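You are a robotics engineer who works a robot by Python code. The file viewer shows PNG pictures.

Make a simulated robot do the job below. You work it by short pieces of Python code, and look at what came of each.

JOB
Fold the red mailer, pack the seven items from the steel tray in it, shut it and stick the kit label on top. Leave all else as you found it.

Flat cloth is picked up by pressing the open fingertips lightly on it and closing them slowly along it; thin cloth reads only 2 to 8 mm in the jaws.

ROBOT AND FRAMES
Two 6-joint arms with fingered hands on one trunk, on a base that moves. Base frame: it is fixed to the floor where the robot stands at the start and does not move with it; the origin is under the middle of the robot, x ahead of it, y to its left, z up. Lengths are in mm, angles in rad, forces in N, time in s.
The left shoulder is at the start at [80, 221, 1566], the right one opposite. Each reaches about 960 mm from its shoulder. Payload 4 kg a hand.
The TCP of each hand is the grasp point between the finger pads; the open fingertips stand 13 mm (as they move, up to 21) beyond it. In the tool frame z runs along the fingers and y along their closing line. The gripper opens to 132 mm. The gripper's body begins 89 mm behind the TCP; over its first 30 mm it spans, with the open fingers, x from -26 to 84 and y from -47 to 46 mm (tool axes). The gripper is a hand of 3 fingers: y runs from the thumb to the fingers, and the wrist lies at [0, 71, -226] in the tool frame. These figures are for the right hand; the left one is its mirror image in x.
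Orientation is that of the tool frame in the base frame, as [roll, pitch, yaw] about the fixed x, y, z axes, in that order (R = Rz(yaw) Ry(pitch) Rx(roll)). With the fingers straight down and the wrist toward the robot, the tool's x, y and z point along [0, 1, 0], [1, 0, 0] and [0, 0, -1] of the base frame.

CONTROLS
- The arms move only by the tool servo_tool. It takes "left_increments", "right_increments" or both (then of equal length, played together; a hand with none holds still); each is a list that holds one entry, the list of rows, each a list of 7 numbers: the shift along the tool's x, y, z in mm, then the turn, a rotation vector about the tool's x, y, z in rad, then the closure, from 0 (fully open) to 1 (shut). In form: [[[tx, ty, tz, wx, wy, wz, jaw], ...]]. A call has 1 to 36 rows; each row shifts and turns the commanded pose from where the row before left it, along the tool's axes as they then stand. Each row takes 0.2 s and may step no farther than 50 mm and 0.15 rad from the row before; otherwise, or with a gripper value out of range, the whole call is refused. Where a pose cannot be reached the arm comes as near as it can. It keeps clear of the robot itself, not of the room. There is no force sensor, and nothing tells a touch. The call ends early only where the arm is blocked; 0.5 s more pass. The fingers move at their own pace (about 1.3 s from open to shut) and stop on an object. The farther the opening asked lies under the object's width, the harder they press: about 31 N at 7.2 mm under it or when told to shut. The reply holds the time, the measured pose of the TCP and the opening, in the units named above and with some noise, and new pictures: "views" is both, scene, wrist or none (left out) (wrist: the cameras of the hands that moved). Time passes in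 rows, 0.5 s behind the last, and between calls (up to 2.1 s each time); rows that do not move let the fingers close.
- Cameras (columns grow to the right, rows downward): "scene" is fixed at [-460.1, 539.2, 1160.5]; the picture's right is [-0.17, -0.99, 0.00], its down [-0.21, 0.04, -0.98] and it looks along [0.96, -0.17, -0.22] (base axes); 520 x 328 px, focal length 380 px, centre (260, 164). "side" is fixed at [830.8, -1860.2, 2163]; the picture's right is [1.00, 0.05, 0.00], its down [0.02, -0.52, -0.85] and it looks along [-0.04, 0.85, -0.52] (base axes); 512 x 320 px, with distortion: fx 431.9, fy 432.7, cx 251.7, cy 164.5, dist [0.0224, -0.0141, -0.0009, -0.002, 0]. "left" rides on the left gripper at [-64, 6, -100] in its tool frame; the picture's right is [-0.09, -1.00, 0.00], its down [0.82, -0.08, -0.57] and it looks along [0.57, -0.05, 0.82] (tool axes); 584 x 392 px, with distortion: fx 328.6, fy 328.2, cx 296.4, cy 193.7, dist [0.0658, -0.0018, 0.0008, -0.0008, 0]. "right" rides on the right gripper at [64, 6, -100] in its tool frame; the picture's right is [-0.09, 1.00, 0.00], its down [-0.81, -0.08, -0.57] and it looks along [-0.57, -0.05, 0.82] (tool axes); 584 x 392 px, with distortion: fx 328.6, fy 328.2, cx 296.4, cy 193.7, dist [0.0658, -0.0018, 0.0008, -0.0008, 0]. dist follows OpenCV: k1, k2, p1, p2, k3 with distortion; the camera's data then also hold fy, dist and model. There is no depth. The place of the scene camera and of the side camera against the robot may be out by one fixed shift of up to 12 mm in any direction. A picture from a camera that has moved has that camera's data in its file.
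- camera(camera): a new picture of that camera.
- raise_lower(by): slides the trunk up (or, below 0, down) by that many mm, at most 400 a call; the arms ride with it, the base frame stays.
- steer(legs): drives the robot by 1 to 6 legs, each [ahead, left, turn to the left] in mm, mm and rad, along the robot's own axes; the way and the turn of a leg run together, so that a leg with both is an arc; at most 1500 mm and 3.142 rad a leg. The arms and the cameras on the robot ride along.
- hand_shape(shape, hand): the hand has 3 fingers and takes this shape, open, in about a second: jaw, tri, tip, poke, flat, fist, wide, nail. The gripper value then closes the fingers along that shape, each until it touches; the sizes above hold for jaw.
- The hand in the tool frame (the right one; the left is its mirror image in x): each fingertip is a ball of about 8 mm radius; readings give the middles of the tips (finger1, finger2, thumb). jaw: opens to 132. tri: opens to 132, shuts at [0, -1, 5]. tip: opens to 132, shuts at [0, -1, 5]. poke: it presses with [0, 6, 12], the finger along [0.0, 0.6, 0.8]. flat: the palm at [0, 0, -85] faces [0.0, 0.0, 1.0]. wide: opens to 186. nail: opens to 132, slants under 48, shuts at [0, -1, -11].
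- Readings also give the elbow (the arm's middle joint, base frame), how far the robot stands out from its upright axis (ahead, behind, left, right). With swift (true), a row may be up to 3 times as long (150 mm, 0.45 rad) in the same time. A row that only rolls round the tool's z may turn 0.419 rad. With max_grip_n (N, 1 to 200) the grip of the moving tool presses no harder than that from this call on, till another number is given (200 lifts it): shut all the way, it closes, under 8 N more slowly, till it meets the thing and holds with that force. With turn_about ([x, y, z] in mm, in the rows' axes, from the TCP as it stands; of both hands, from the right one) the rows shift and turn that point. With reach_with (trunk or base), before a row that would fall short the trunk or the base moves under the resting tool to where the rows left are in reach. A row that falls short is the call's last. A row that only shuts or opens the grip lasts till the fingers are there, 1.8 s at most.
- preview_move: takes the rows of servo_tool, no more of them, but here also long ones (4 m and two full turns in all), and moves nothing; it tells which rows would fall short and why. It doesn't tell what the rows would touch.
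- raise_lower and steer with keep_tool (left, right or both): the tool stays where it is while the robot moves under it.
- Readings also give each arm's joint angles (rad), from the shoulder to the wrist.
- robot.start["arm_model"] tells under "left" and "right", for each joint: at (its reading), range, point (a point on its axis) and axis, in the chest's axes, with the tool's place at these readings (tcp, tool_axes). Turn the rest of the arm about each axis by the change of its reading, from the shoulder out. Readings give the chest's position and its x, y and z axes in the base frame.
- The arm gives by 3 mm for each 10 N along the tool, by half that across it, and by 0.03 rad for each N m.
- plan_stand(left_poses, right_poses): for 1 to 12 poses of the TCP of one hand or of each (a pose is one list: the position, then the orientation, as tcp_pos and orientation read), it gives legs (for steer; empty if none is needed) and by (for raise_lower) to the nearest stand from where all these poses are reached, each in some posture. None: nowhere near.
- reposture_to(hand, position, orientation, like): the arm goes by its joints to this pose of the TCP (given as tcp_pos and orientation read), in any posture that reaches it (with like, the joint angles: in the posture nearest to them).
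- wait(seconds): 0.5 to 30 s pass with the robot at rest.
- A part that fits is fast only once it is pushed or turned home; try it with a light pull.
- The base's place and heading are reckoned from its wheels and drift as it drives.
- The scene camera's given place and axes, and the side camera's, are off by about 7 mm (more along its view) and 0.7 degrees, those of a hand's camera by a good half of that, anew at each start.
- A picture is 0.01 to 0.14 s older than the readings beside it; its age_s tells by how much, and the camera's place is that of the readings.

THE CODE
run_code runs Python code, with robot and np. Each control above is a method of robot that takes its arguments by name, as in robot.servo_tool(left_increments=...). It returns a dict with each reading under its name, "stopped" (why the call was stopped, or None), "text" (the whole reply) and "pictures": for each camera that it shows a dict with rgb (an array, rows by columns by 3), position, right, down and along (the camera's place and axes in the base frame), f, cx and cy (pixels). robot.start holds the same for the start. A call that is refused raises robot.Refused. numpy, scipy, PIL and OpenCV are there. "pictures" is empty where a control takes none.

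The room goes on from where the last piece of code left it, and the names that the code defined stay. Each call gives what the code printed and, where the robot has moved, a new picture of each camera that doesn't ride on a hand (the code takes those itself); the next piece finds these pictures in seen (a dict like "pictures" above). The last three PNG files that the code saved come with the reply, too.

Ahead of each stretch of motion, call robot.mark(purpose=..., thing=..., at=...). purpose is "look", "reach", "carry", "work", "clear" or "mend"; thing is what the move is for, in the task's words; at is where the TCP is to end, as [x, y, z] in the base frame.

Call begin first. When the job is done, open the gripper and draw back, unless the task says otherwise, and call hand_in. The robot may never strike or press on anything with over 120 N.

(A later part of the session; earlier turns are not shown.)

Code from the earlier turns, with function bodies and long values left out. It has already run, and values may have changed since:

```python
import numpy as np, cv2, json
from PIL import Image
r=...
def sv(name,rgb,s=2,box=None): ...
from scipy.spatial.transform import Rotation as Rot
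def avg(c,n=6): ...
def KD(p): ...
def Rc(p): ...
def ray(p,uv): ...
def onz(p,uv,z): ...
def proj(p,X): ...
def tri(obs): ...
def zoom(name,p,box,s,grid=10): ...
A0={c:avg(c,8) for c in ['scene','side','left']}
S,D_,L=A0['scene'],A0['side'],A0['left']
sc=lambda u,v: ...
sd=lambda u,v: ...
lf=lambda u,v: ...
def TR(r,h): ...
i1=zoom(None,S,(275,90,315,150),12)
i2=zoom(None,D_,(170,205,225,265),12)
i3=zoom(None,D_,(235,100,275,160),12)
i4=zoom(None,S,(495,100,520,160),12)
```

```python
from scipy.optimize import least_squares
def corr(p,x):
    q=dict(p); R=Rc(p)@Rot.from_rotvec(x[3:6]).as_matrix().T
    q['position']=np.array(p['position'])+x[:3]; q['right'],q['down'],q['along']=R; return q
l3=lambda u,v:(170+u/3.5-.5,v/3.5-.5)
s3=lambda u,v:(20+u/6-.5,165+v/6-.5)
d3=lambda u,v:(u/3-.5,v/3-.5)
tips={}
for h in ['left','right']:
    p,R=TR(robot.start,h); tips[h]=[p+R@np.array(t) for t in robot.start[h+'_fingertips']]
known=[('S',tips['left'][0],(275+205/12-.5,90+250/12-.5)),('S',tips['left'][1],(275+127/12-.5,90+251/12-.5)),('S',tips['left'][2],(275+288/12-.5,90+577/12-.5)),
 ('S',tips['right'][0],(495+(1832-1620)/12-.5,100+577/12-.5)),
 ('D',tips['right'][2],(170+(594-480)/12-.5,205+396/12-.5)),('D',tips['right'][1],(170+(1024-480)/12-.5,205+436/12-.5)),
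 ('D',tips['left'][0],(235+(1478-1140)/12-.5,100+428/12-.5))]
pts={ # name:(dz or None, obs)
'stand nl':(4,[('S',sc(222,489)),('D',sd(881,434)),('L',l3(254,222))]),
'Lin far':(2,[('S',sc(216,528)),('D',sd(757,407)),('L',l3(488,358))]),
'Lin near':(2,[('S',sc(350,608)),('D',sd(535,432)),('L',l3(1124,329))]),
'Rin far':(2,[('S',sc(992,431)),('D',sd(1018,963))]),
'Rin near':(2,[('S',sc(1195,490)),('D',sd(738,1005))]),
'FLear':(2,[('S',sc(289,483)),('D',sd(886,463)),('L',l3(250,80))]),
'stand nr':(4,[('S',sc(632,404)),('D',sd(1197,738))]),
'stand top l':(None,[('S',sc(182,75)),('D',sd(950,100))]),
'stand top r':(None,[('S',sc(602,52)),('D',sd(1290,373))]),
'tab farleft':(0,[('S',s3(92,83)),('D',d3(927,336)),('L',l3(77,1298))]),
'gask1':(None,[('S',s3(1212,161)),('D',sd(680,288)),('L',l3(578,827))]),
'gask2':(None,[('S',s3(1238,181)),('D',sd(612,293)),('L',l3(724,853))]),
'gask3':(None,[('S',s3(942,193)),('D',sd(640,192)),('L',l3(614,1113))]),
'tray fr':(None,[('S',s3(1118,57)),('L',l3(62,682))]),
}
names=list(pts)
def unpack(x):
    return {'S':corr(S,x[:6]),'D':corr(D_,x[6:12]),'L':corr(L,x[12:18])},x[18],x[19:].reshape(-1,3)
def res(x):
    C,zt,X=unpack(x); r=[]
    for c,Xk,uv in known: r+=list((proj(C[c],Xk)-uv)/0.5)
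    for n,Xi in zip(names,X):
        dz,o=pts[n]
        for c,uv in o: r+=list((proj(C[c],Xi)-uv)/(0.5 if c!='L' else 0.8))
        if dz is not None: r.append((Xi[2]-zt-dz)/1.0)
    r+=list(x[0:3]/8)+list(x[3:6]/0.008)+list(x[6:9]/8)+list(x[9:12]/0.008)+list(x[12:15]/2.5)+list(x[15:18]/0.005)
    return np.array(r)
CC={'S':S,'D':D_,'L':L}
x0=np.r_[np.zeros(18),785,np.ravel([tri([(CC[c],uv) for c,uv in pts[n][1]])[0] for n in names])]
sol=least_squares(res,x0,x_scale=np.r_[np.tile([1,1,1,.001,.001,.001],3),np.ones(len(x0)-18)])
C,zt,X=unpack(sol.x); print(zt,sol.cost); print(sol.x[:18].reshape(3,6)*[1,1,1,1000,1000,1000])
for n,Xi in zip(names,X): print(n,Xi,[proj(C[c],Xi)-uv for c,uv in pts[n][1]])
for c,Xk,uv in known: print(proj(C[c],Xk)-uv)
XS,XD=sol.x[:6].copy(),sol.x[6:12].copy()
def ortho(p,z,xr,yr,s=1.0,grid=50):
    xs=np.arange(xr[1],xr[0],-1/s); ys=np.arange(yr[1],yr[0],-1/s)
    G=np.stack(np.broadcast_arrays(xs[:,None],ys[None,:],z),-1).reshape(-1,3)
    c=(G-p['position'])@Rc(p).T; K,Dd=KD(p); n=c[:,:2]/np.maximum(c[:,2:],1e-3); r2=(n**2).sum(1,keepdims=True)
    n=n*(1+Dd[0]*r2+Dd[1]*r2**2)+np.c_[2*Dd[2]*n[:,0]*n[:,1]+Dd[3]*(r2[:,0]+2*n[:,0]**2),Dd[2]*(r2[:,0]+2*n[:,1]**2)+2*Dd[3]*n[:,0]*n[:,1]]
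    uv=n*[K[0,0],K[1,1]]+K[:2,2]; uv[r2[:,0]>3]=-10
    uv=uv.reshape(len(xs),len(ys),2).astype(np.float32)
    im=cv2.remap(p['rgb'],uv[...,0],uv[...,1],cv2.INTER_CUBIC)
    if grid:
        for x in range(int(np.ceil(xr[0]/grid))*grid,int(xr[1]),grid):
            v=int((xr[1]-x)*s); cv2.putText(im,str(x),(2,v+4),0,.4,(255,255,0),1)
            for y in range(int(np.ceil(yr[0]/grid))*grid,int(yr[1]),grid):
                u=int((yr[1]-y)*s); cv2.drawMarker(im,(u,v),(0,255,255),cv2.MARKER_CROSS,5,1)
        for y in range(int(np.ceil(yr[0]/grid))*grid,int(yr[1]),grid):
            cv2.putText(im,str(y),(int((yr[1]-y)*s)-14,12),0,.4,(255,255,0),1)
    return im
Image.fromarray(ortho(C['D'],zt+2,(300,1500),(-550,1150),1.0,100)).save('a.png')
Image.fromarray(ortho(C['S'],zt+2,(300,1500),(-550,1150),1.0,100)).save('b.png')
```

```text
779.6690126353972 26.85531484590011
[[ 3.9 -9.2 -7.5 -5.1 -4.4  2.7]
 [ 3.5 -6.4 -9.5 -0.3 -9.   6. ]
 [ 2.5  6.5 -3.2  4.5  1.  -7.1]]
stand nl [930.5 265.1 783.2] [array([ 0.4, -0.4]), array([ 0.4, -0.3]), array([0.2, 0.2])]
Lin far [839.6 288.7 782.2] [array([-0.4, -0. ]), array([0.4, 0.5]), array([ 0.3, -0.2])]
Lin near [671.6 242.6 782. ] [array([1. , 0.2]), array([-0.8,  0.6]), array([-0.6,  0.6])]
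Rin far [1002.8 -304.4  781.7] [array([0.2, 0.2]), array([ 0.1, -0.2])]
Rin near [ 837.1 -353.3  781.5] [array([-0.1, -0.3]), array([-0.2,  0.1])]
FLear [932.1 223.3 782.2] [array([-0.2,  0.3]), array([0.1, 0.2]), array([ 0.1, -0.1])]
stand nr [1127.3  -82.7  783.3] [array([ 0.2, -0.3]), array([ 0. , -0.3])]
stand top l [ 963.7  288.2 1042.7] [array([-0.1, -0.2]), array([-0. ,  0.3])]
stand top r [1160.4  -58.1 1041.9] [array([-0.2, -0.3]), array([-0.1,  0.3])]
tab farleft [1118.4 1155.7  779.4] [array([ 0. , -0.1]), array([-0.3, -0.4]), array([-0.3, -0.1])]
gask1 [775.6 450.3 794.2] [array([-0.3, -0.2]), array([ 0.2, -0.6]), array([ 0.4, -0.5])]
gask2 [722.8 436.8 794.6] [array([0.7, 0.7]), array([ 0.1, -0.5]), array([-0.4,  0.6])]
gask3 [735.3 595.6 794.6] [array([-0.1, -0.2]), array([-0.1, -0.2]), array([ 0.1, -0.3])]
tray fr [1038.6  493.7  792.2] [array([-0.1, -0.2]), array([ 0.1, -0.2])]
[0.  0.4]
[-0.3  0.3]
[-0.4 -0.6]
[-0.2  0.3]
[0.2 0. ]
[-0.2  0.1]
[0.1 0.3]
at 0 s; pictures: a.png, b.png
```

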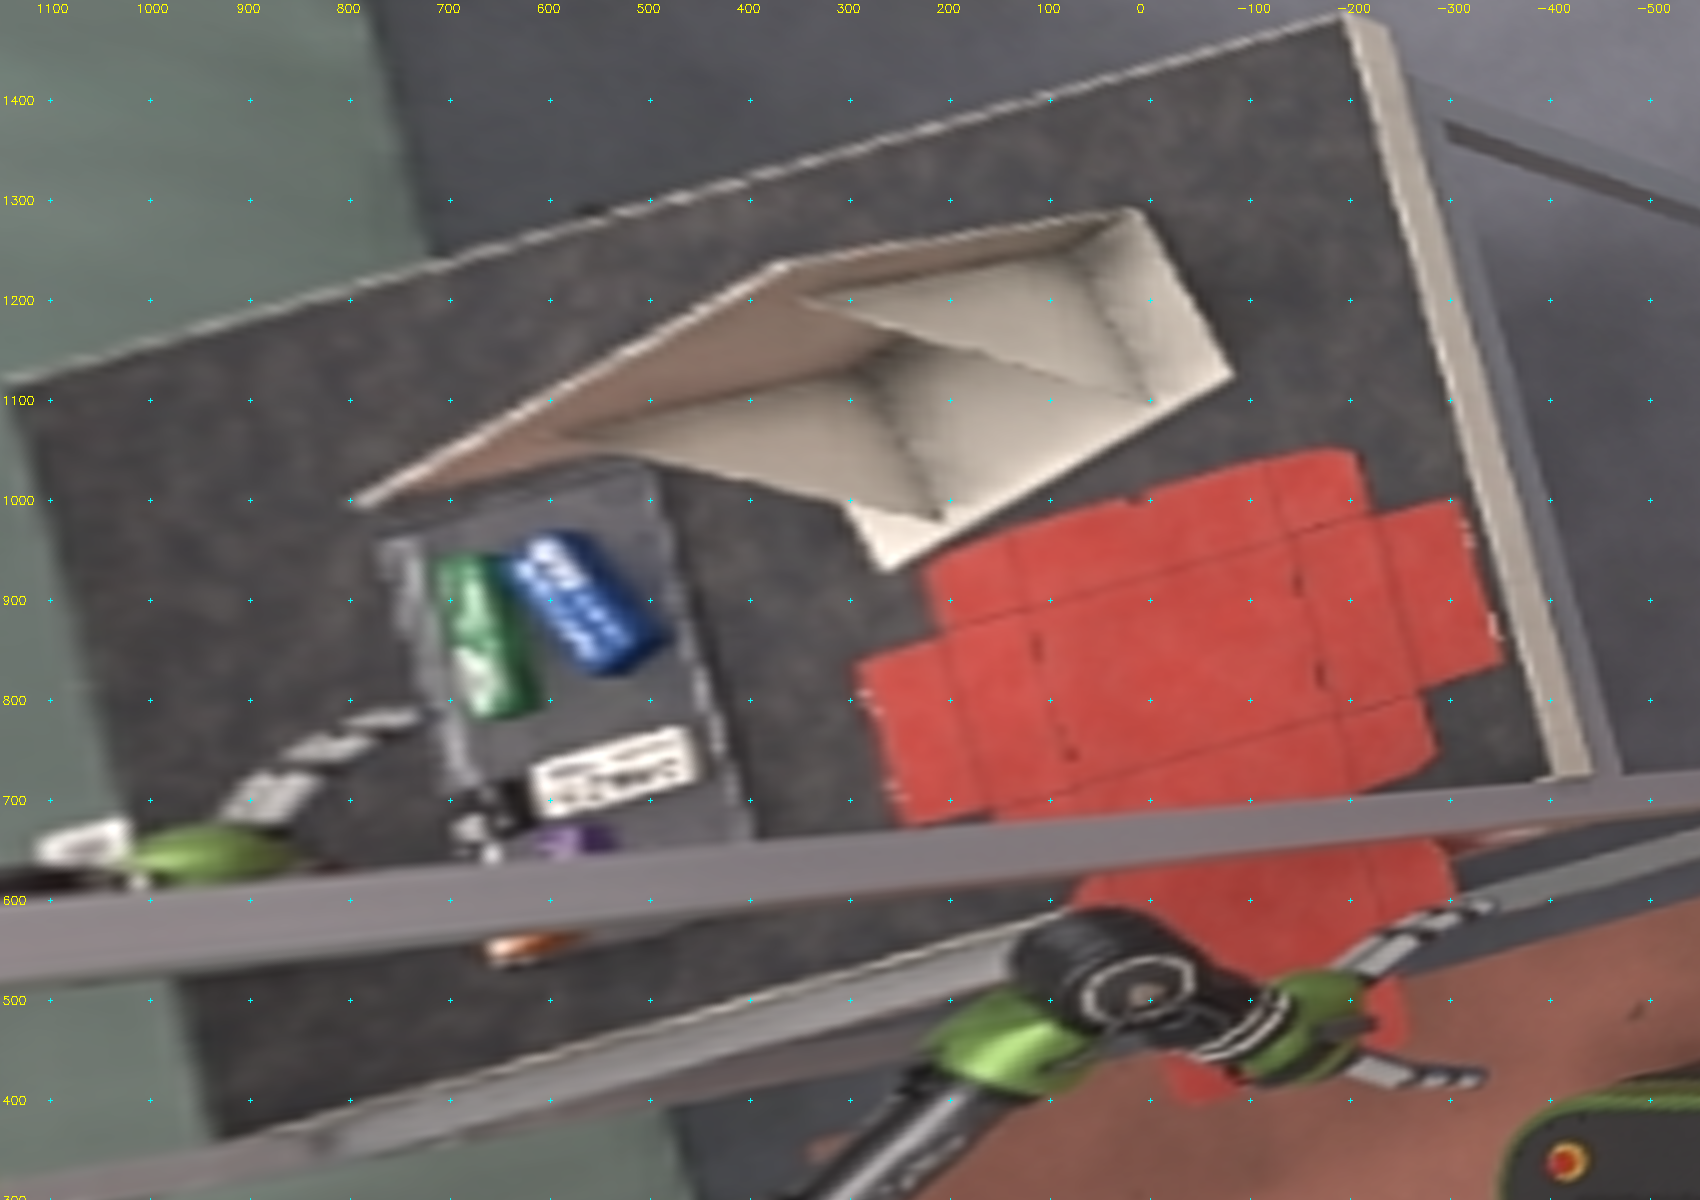

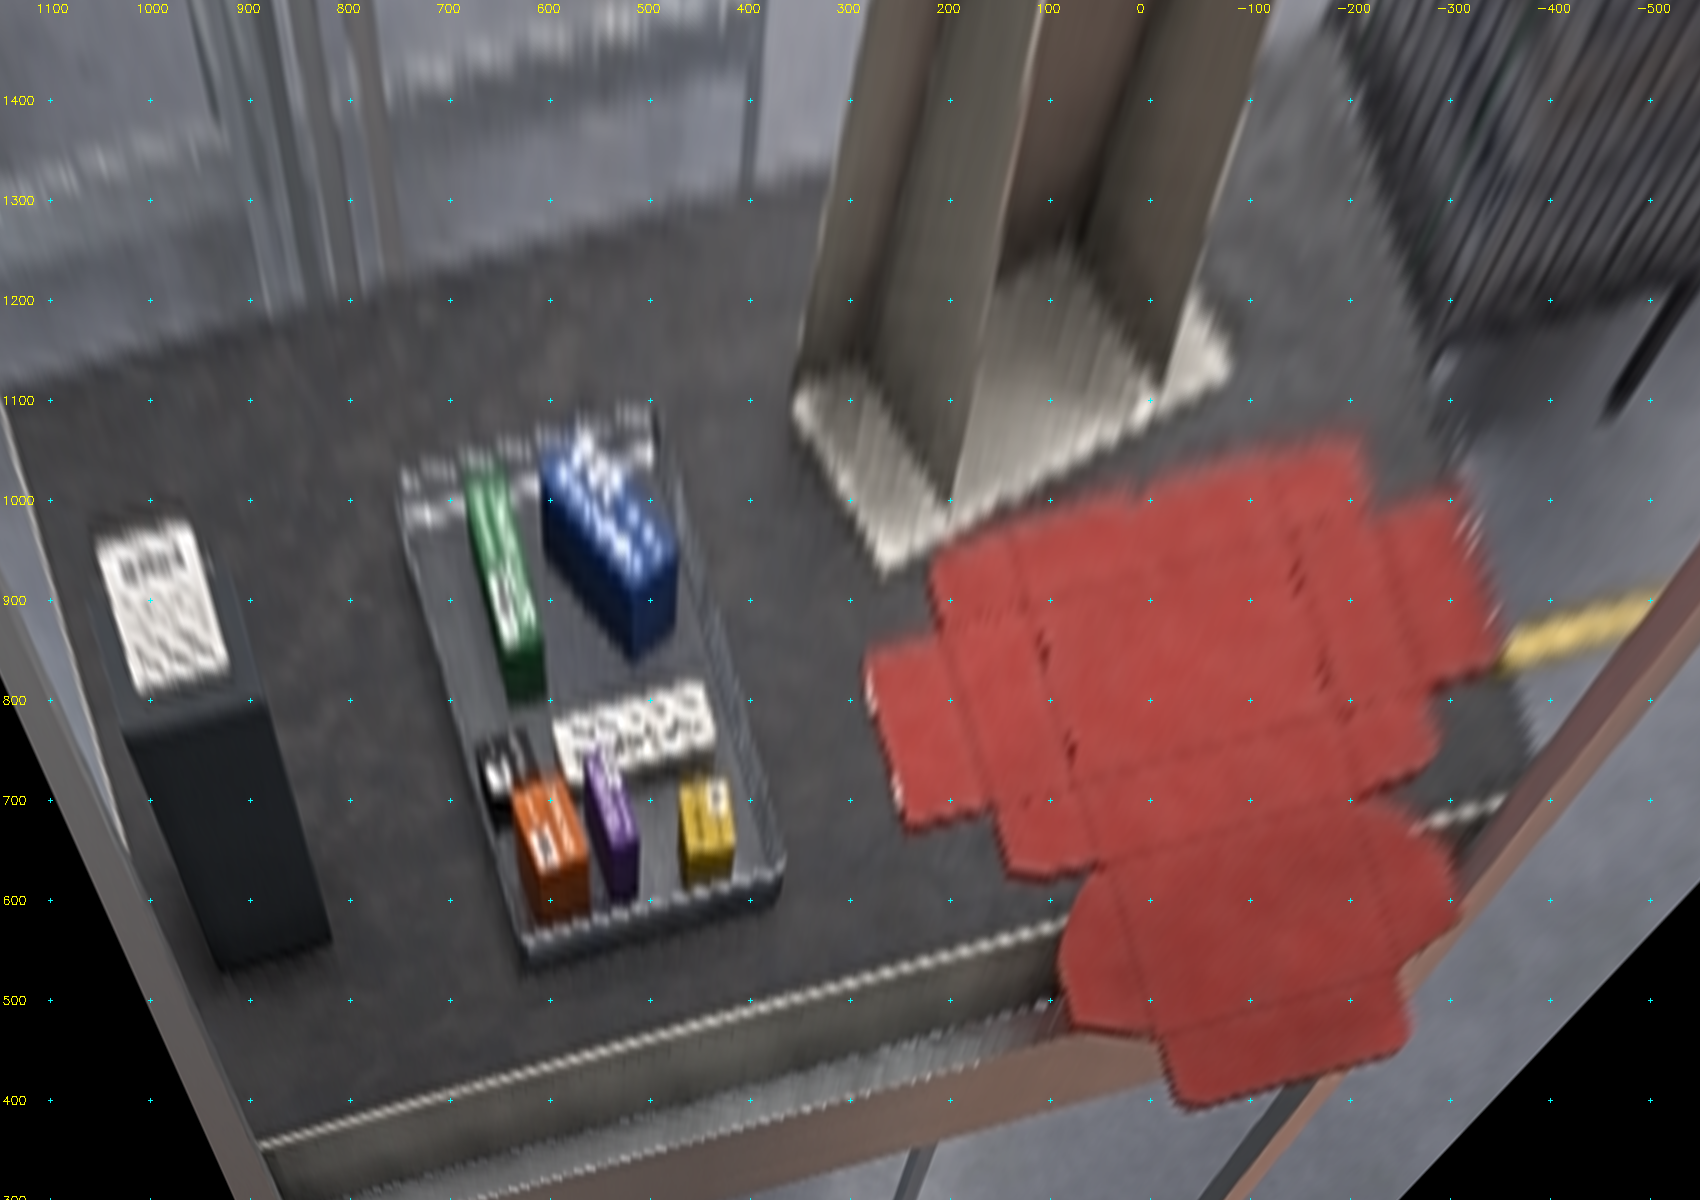

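```python
TH=np.arctan2(288.7-242.6+353.3-304.4,839.6-671.6+1002.8-837.1); TH2=np.arctan2(1002.8-839.6+837.1-671.6,288.7+304.4+242.6+353.3); print(np.degrees([TH,TH2]).round(2))
TH=np.radians(15.45)
RT=Rot.from_euler('z',TH).as_matrix()
def toT(p):
    q=dict(p); q['position']=RT.T@p['position']
    for k in ['right','down','along']: q[k]=RT.T@np.array(p[k])
    return q
ST,DT,LT=toT(C['S']),toT(C['D']),toT(C['L'])
Image.fromarray(ortho(DT,782,(330,1050),(-640,120),2,50)).save('a.png')
Image.fromarray(ortho(ST,782,(330,1050),(-640,120),2,50)).save('b.png')
def onu(p,uv,u,ax=0):
    d=ray(p,uv); o=p['position']; return o+d*(u-o[ax])/d[ax]
# posts and beam
for nm,uv in [('beam lower far',d3(592,18)),('beam lower near',d3(686,205)),('beam up near',d3(680,130)),('beam up far',d3(610,5))]:
    print(nm,onu(DT,uv,563),onu(DT,uv,583),onu(DT,uv,543))
for nm,uv in [('post R left edge',(452.5,190)),('post R mid',(461.5,190)),('post R right',(470.5,190)),('post R top',(480,100))]:
    print(nm,onu(ST,uv,543),onu(ST,uv,583))
for nm,uv in [('post R l',d3(693,775)),('post R r',d3(724,775)),('post L l',d3(596,365)),('post L r',d3(616,365))]:
    print(nm,onz(DT,uv,780))
print(RT.T@X[0],RT.T@X[6],RT.T@X[7],RT.T@X[8])
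for h in ['left','right']: print(RT.T@robot.start[h+'_tcp_pos'])
```

```text
[15.9 15.4]
beam lower far [ 563.   559.5 1622.7] [ 583.   761.1 1581.2] [ 543.   358.  1664.1]
beam lower near [ 563.  -479.3 1611.9] [ 583.  -358.9 1569.6] [ 543.  -599.7 1654.2]
beam up near [ 563.  -446.6 1695.4] [ 583.  -323.6 1659.7] [ 543.  -569.6 1731.2]
beam up far [ 563.   246.2 1706.7] [ 583.   423.3 1671.8] [ 543.    69.1 1741.6]
post R left edge [ 543.  -480.7  799.5] [ 583.  -533.6  782.7]
post R mid [ 543.  -525.9  794.2] [ 583.  -580.9  777.1]
post R right [ 543.  -572.5  788.6] [ 583.  -629.8  771.3]
post R top [ 543.  -563.4 1097.7] [ 583.  -620.2 1095. ]
post R l [ 534.7 -608.   780. ]
post R r [ 580.  -617.7  780. ]
post L l [549.7 805.8 780. ]
post L r [596.6 796.5 780. ]
[967.5   7.6 783.2] [1064.5 -380.1  783.3] [1005.7   21.  1042.7] [1103.  -365.2 1041.9]
[ 760.7   17.6 1027.9]
[ 392.1 -635.   949.3]
at 0 s; pictures: a.png, b.png
```

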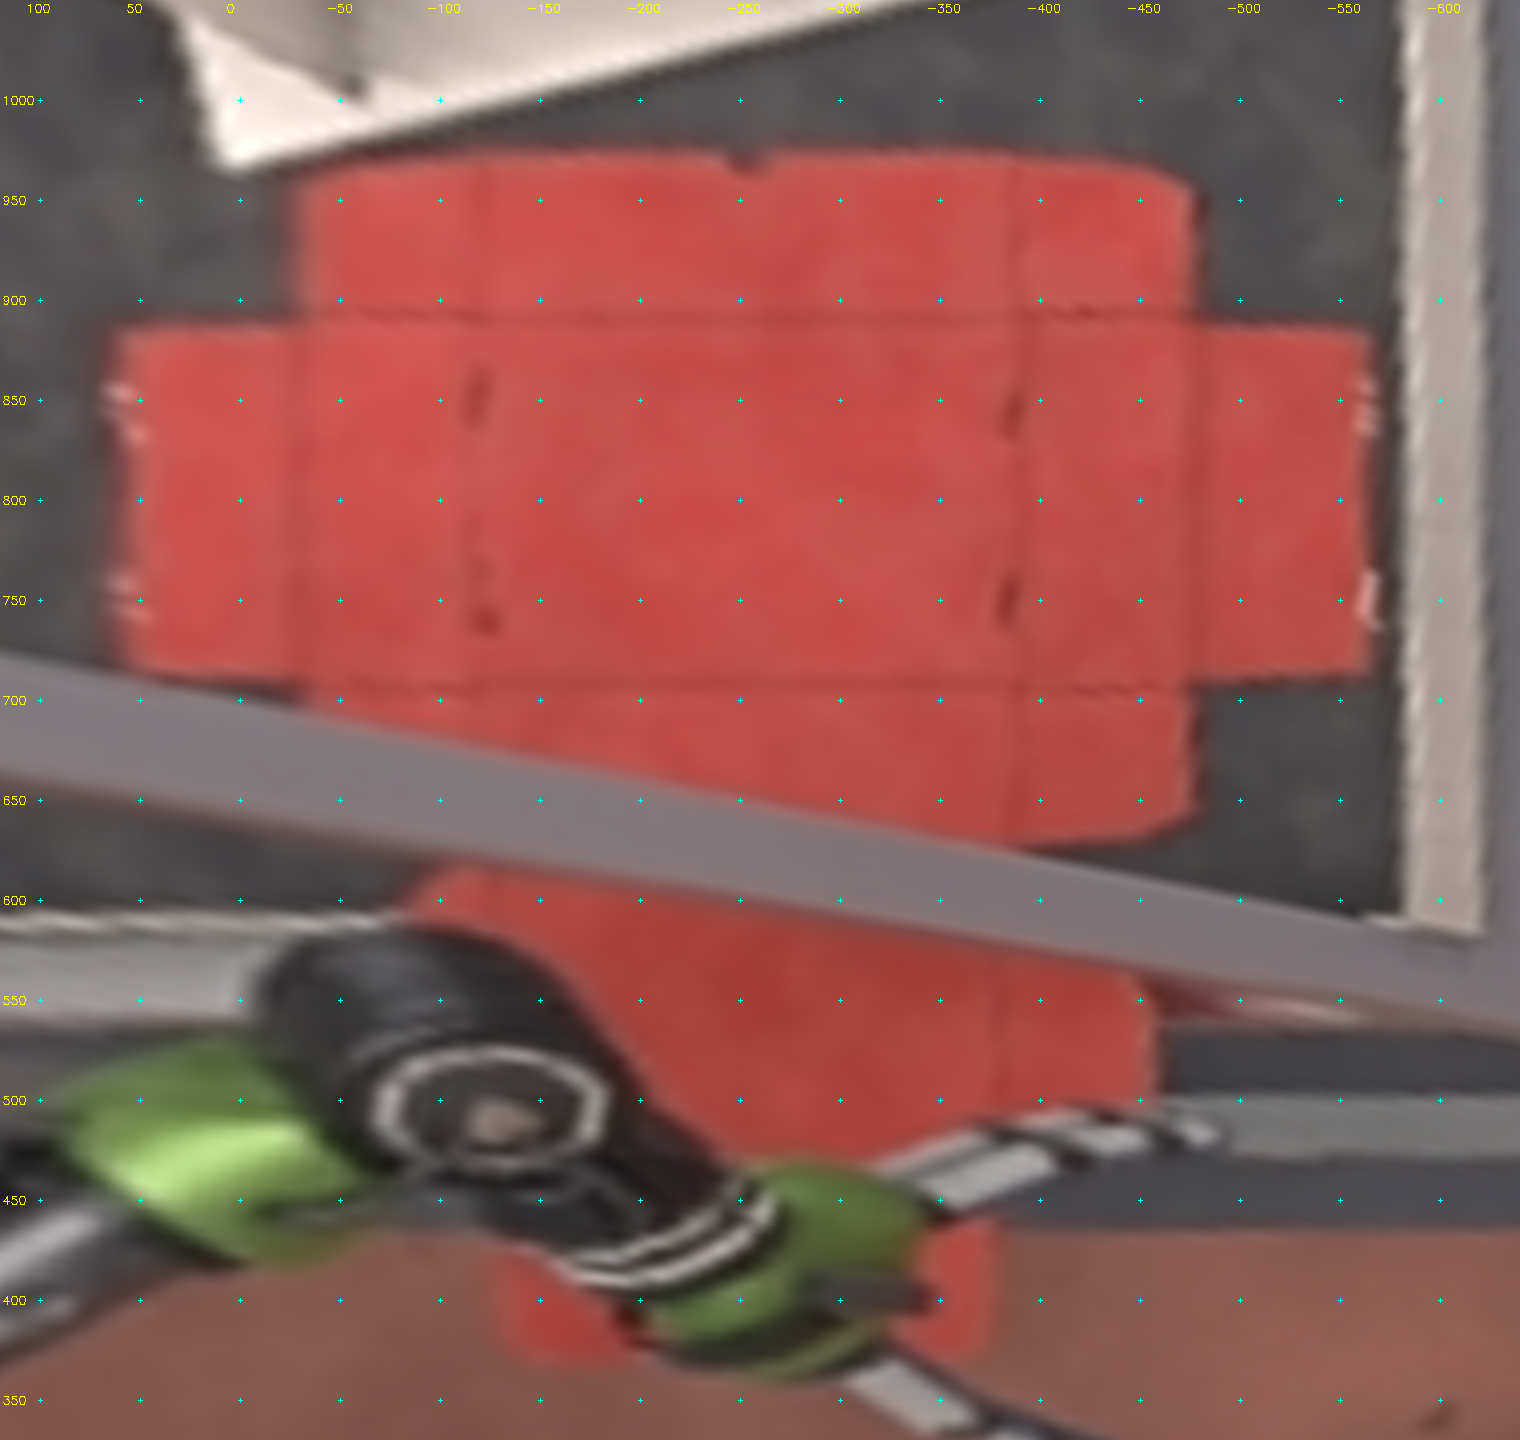

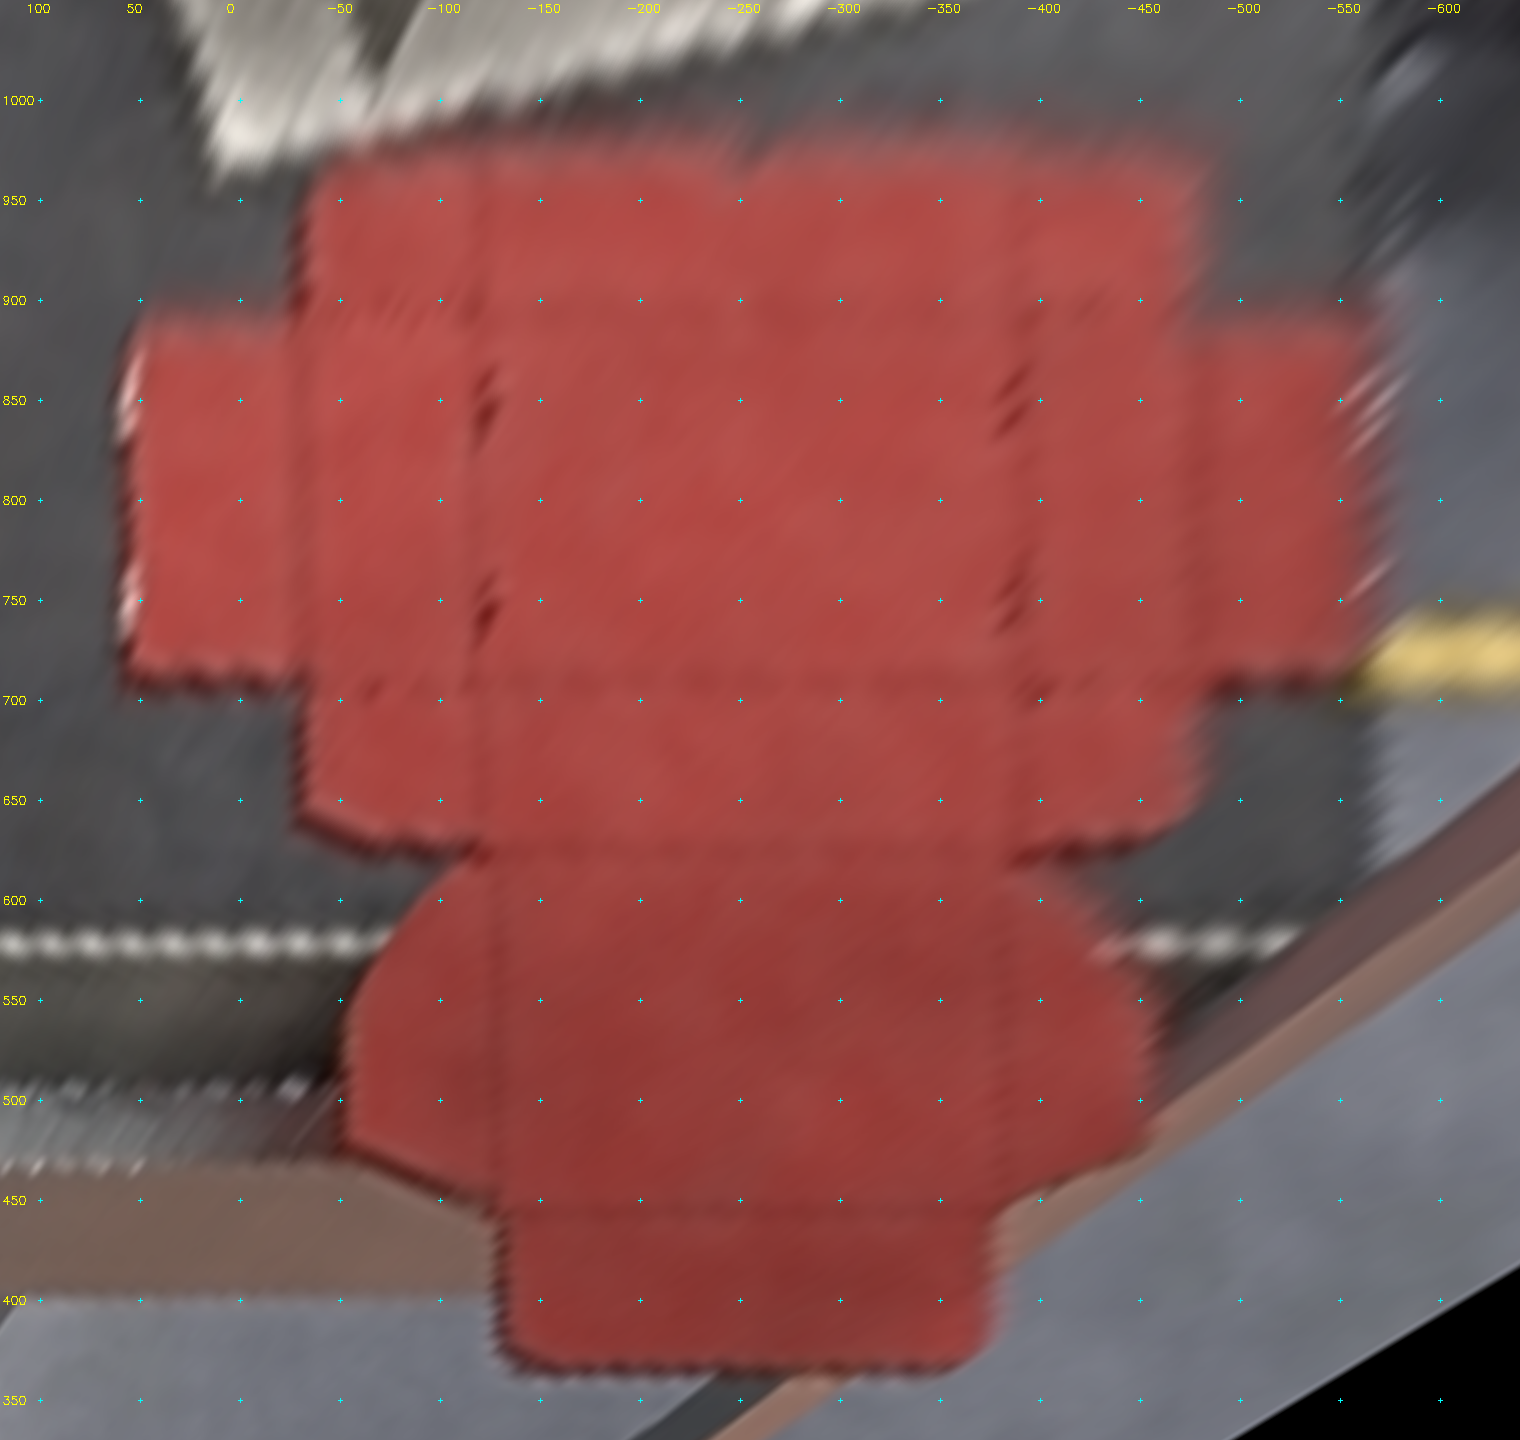

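```python
AM=robot.start['arm_model']
def fk(h,q,full=False):
    m=AM[h]; R=np.eye(3); t=np.zeros(3); P=[];Ax=[]
    for i in range(7):
        a=np.array(m['axis'][i],float); p=np.array(m['point'][i],float)
        P.append(R@p+t)
        if i==2: Ax.append(np.zeros(3)); continue
        a/=np.linalg.norm(a); Ax.append(R@a)
        Ri=Rot.from_rotvec(a*(q[i]-m['at'][i])).as_matrix()
        t=R@(p-Ri@p)+t; R=R@Ri
    U,_,Vt=np.linalg.svd(np.array(m['tool_axes']).T)
    pos=R@np.array(m['tcp'])+t; Rt=R@U@Vt
    return (pos,Rt,np.array(P),np.array(Ax)) if full else (pos,Rt)
def ik(h,p,R,q0,it=60):
    q=np.array(q0,float); rg=np.array(AM[h]['range'])
    for k in range(it):
        pos,Rt,P,Ax=fk(h,q,True)
        e=np.r_[(p-pos)/300,Rot.from_matrix(R@Rt.T).as_rotvec()]
        if np.linalg.norm(e)<1e-4: break
        J=np.vstack([np.cross(Ax,pos-P).T/300,Ax.T])
        dq=J.T@np.linalg.solve(J@J.T+1e-3*np.eye(6),e)
        dq*=min(1,0.4/np.abs(dq).max()); q=np.clip(q+dq,rg[:,0],rg[:,1])
    return q,np.linalg.norm(e[:3])*300,np.linalg.norm(e[3:])
def Rz(a): return Rot.from_euler('z',a,degrees=True).as_matrix()
def Ry(a): return Rot.from_euler('y',a,degrees=True).as_matrix()
def Rx(a): return Rot.from_euler('x',a,degrees=True).as_matrix()
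R0=np.array([[0,1,0],[1,0,0],[0,0,-1.]])
def ori(yaw=0,fwd=0,left=0):
    # fingers down, closing line turned by yaw; then fingers leaned forward / to the left (table axes)
    return Rx(left)@Ry(-fwd)@Rz(yaw)@R0
def test(h,p,R,ch,q0=None,hd=0):
    Rch=Rz(hd)
    q,ep,er=ik(h,Rch.T@(np.array(p,float)-ch),Rch.T@R,q0 if q0 is not None else [0,.6,0,.96,0,-1.5,0])
    _,_,P,_=fk(h,q,True); P=P@Rch.T+ch
    return q,ep,er,P
np.set_printoptions(precision=2)
for zc in [1566,1450,1350]:
  ch=np.array([210,-90,zc]); print('zc',zc)
  for h,p,R in [('right',(965,-330,785),ori(0,10)),('right',(965,-330,785),ori(170,10)),('right',(965,-330,785),ori(0,-10)),('right',(800,-555,785),ori(-90)),('right',(800,-555,785),ori(90)),('left',(800,-180,790),ori(0)),('left',(800,50,790),ori(90)),('left',(800,50,790),ori(-90)),('right',(800,-330,980),ori(-90)),('left',(1030,290,800),ori(-60))]:
    q,ep,er,P=test(h,p,R,ch); print(h,p,q,round(ep),round(er,2),'elbow',P[3].round(),'wrist',P[5].round())
```

```text
zc 1566
right (965, -330, 785) [ 0.03  0.83  0.    0.16 -0.01 -1.45 -0.02] 173 0.07 elbow [ 586. -318. 1341.] wrist [ 851. -326. 1122.]
right (965, -330, 785) [ 0.02  0.68  0.    0.18 -2.08 -0.09 -0.93] 85 0.07 elbow [ 552. -314. 1301.] wrist [ 789. -318. 1052.]
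right (965, -330, 785) [ 0.03  0.86  0.    0.16 -0.02 -1.78 -0.02] 237 0.12 elbow [ 594. -317. 1351.] wrist [ 866. -325. 1140.]
right (800, -555, 785) [ 0.55  0.61  0.    0.44  0.52 -1.46  0.85] 100 0.07 elbow [ 496. -439. 1283.] wrist [ 733. -584. 1080.]
right (800, -555, 785) [ 0.33  0.75  0.    0.03 -0.9  -0.75 -1.27] 62 0.09 elbow [ 554. -401. 1320.] wrist [ 759. -471. 1052.]
left (800, -180, 790) [-0.49  0.77  0.    0.19  0.28 -1.51  0.39] 132 0.11 elbow [ 540.   -5. 1325.] wrist [ 769. -127. 1100.]
left (800, 50, 790) [-0.02  0.73  0.    0.03  0.85 -0.95  1.03] 37 0.04 elbow [ 564.  126. 1313.] wrist [ 775.  121. 1041.]
left (800, 50, 790) [-0.28  0.48  0.    0.59 -0.66 -1.32 -1.04] 44 0.04 elbow [ 484.   74. 1252.] wrist [ 756.   -6. 1056.]
right (800, -330, 980) [ 0.17  0.4   0.    1.19  0.69 -1.7   1.45] 0 0.0 elbow [ 463. -341. 1236.] wrist [ 800. -401. 1206.]
left (1030, 290, 800) [ 0.13  0.88  0.    0.16 -0.54 -1.3  -0.96] 225 0.16 elbow [ 596.  171. 1358.] wrist [ 870.  206. 1152.]
zc 1450
right (965, -330, 785) [ 0.03  0.94  0.    0.16 -0.01 -1.59 -0.03] 111 0.05 elbow [ 610. -319. 1261.] wrist [ 898. -327. 1074.]
right (965, -330, 785) [ 0.01  0.76  0.    0.27 -0.54 -0.19 -2.48] 10 0.01 elbow [ 572. -313. 1207.] wrist [ 847. -317. 1000.]
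right (965, -330, 785) [ 0.03  0.97  0.    0.16 -0.02 -1.82 -0.02] 154 0.2 elbow [ 615. -318. 1270.] wrist [ 908. -326. 1090.]
right (800, -555, 785) [ 0.55  0.92  0.    0.03  0.57 -1.4   0.79] 30 0.02 elbow [ 559. -478. 1255.] wrist [ 779. -613. 1028.]
right (800, -555, 785) [ 0.33  0.56  0.    0.7  -0.74 -1.12 -1.61] 0 0.0 elbow [ 503. -384. 1153.] wrist [ 800. -484. 1011.]
left (800, -180, 790) [-0.49  0.74  0.    0.52  0.29 -1.86  0.47] 69 0.03 elbow [ 532.    0. 1199.] wrist [ 810. -148. 1059.]
left (800, 50, 790) [-0.02  0.42  0.    0.93  0.71 -1.4   1.45] 0 0.0 elbow [ 474.  128. 1124.] wrist [ 800.  121. 1016.]
left (800, 50, 790) [-0.29  0.51  0.    0.79 -0.66 -1.54 -1.18] 0 0.0 elbow [ 493.   70. 1143.] wrist [ 800.  -21. 1016.]
right (800, -330, 980) [ 0.17  0.42  0.    1.49  0.75 -1.95  1.67] 0 0.0 elbow [ 471. -342. 1125.] wrist [ 800. -401. 1206.]
left (1030, 290, 800) [ 0.13  0.99  0.    0.16 -0.56 -1.41 -1.  ] 167 0.12 elbow [ 617.  174. 1277.] wrist [ 912.  211. 1104.]
zc 1350
right (965, -330, 785) [ 0.03  1.05  0.    0.16 -0.01 -1.72 -0.03] 67 0.03 elbow [ 629. -319. 1199.] wrist [ 937. -328. 1045.]
right (965, -330, 785) [ 0.01  0.57  0.    0.94 -0.17 -0.65 -2.88] 0 0.0 elbow [ 518. -313. 1055.] wrist [ 857. -318.  995.]
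right (965, -330, 785) [ 0.03  1.08  0.    0.16 -0.02 -1.85 -0.03] 84 0.31 elbow [ 633. -318. 1207.] wrist [ 944. -327. 1060.]
right (800, -555, 785) [ 0.55  0.69  0.    0.76  0.6  -1.82  1.06] 0 0.0 elbow [ 514. -450. 1087.] wrist [ 800. -626. 1011.]
right (800, -555, 785) [ 0.33  0.46  0.    1.16 -0.67 -1.4  -1.86] 0 0.0 elbow [ 475. -374. 1032.] wrist [ 800. -484. 1011.]
left (800, -180, 790) [-0.49  1.08  0.    0.03  0.3  -1.75  0.44] 26 0.01 elbow [ 593.  -32. 1209.] wrist [ 850. -169. 1027.]
left (800, 50, 790) [-0.02  0.37  0.    1.31  0.7  -1.64  1.66] 0 0.0 elbow [ 456.  128. 1015.] wrist [ 800.  121. 1016.]
left (800, 50, 790) [-0.29  0.44  0.    1.21 -0.69 -1.81 -1.4 ] 0 0.0 elbow [ 470.   77. 1027.] wrist [ 800.  -21. 1016.]
right (800, -330, 980) [ 0.18  0.52  0.    1.65  0.84 -2.01  1.87] 26 0.12 elbow [ 501. -348. 1045.] wrist [ 800. -402. 1207.]
left (1030, 290, 800) [ 0.12  0.97  0.    0.43 -0.56 -1.67 -1.14] 127 0.08 elbow [ 613.  173. 1170.] wrist [ 941.  214. 1076.]
at 0 s; pictures: none, as the robot has not moved
```

```python
zoom('a.png',D_,(60,150,260,320),7,10)
for nm,uv in [('rail',d3(665,790)),('rail2',d3(680,860))]:
    print(nm,onu(DT,uv,563),onz(DT,uv,0))
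for z in [250,300,350]:
  print(z,[onz(C['D'],d3(*uv),z).round() for uv in [(500,730),(512,790),(245,850),(470,880),(360,720)]])
print(robot.plan_stand(right_poses=[list(RT@[880,-330,785])+list(Rot.from_matrix(RT@ori(0,15)).as_euler('xyz'))],left_poses=[list(RT@[720,-150,785])+list(Rot.from_matrix(RT@ori(0,15)).as_euler('xyz'))])['text'])
```

```text
rail [563.   -65.12 222.3 ] [592.48 160.07   0.  ]
rail2 [ 563.   -251.42  214.91] [591.39 -55.19   0.  ]
250 [array([190., 217., 250.]), array([253.,  41., 250.]), array([-222., -147.,  250.]), array([ 225., -196.,  250.]), array([-119.,  231.,  250.])]
300 [array([207., 162., 300.]), array([269.,  -9., 300.]), array([-194., -192.,  300.]), array([ 241., -240.,  300.]), array([-94., 175., 300.])]
350 [array([223., 107., 350.]), array([284., -59., 350.]), array([-166., -237.,  350.]), array([ 257., -284.,  350.]), array([-69., 120., 350.])]
legs: None
by: None
at 0 s; pictures: scene, side, a.png
```

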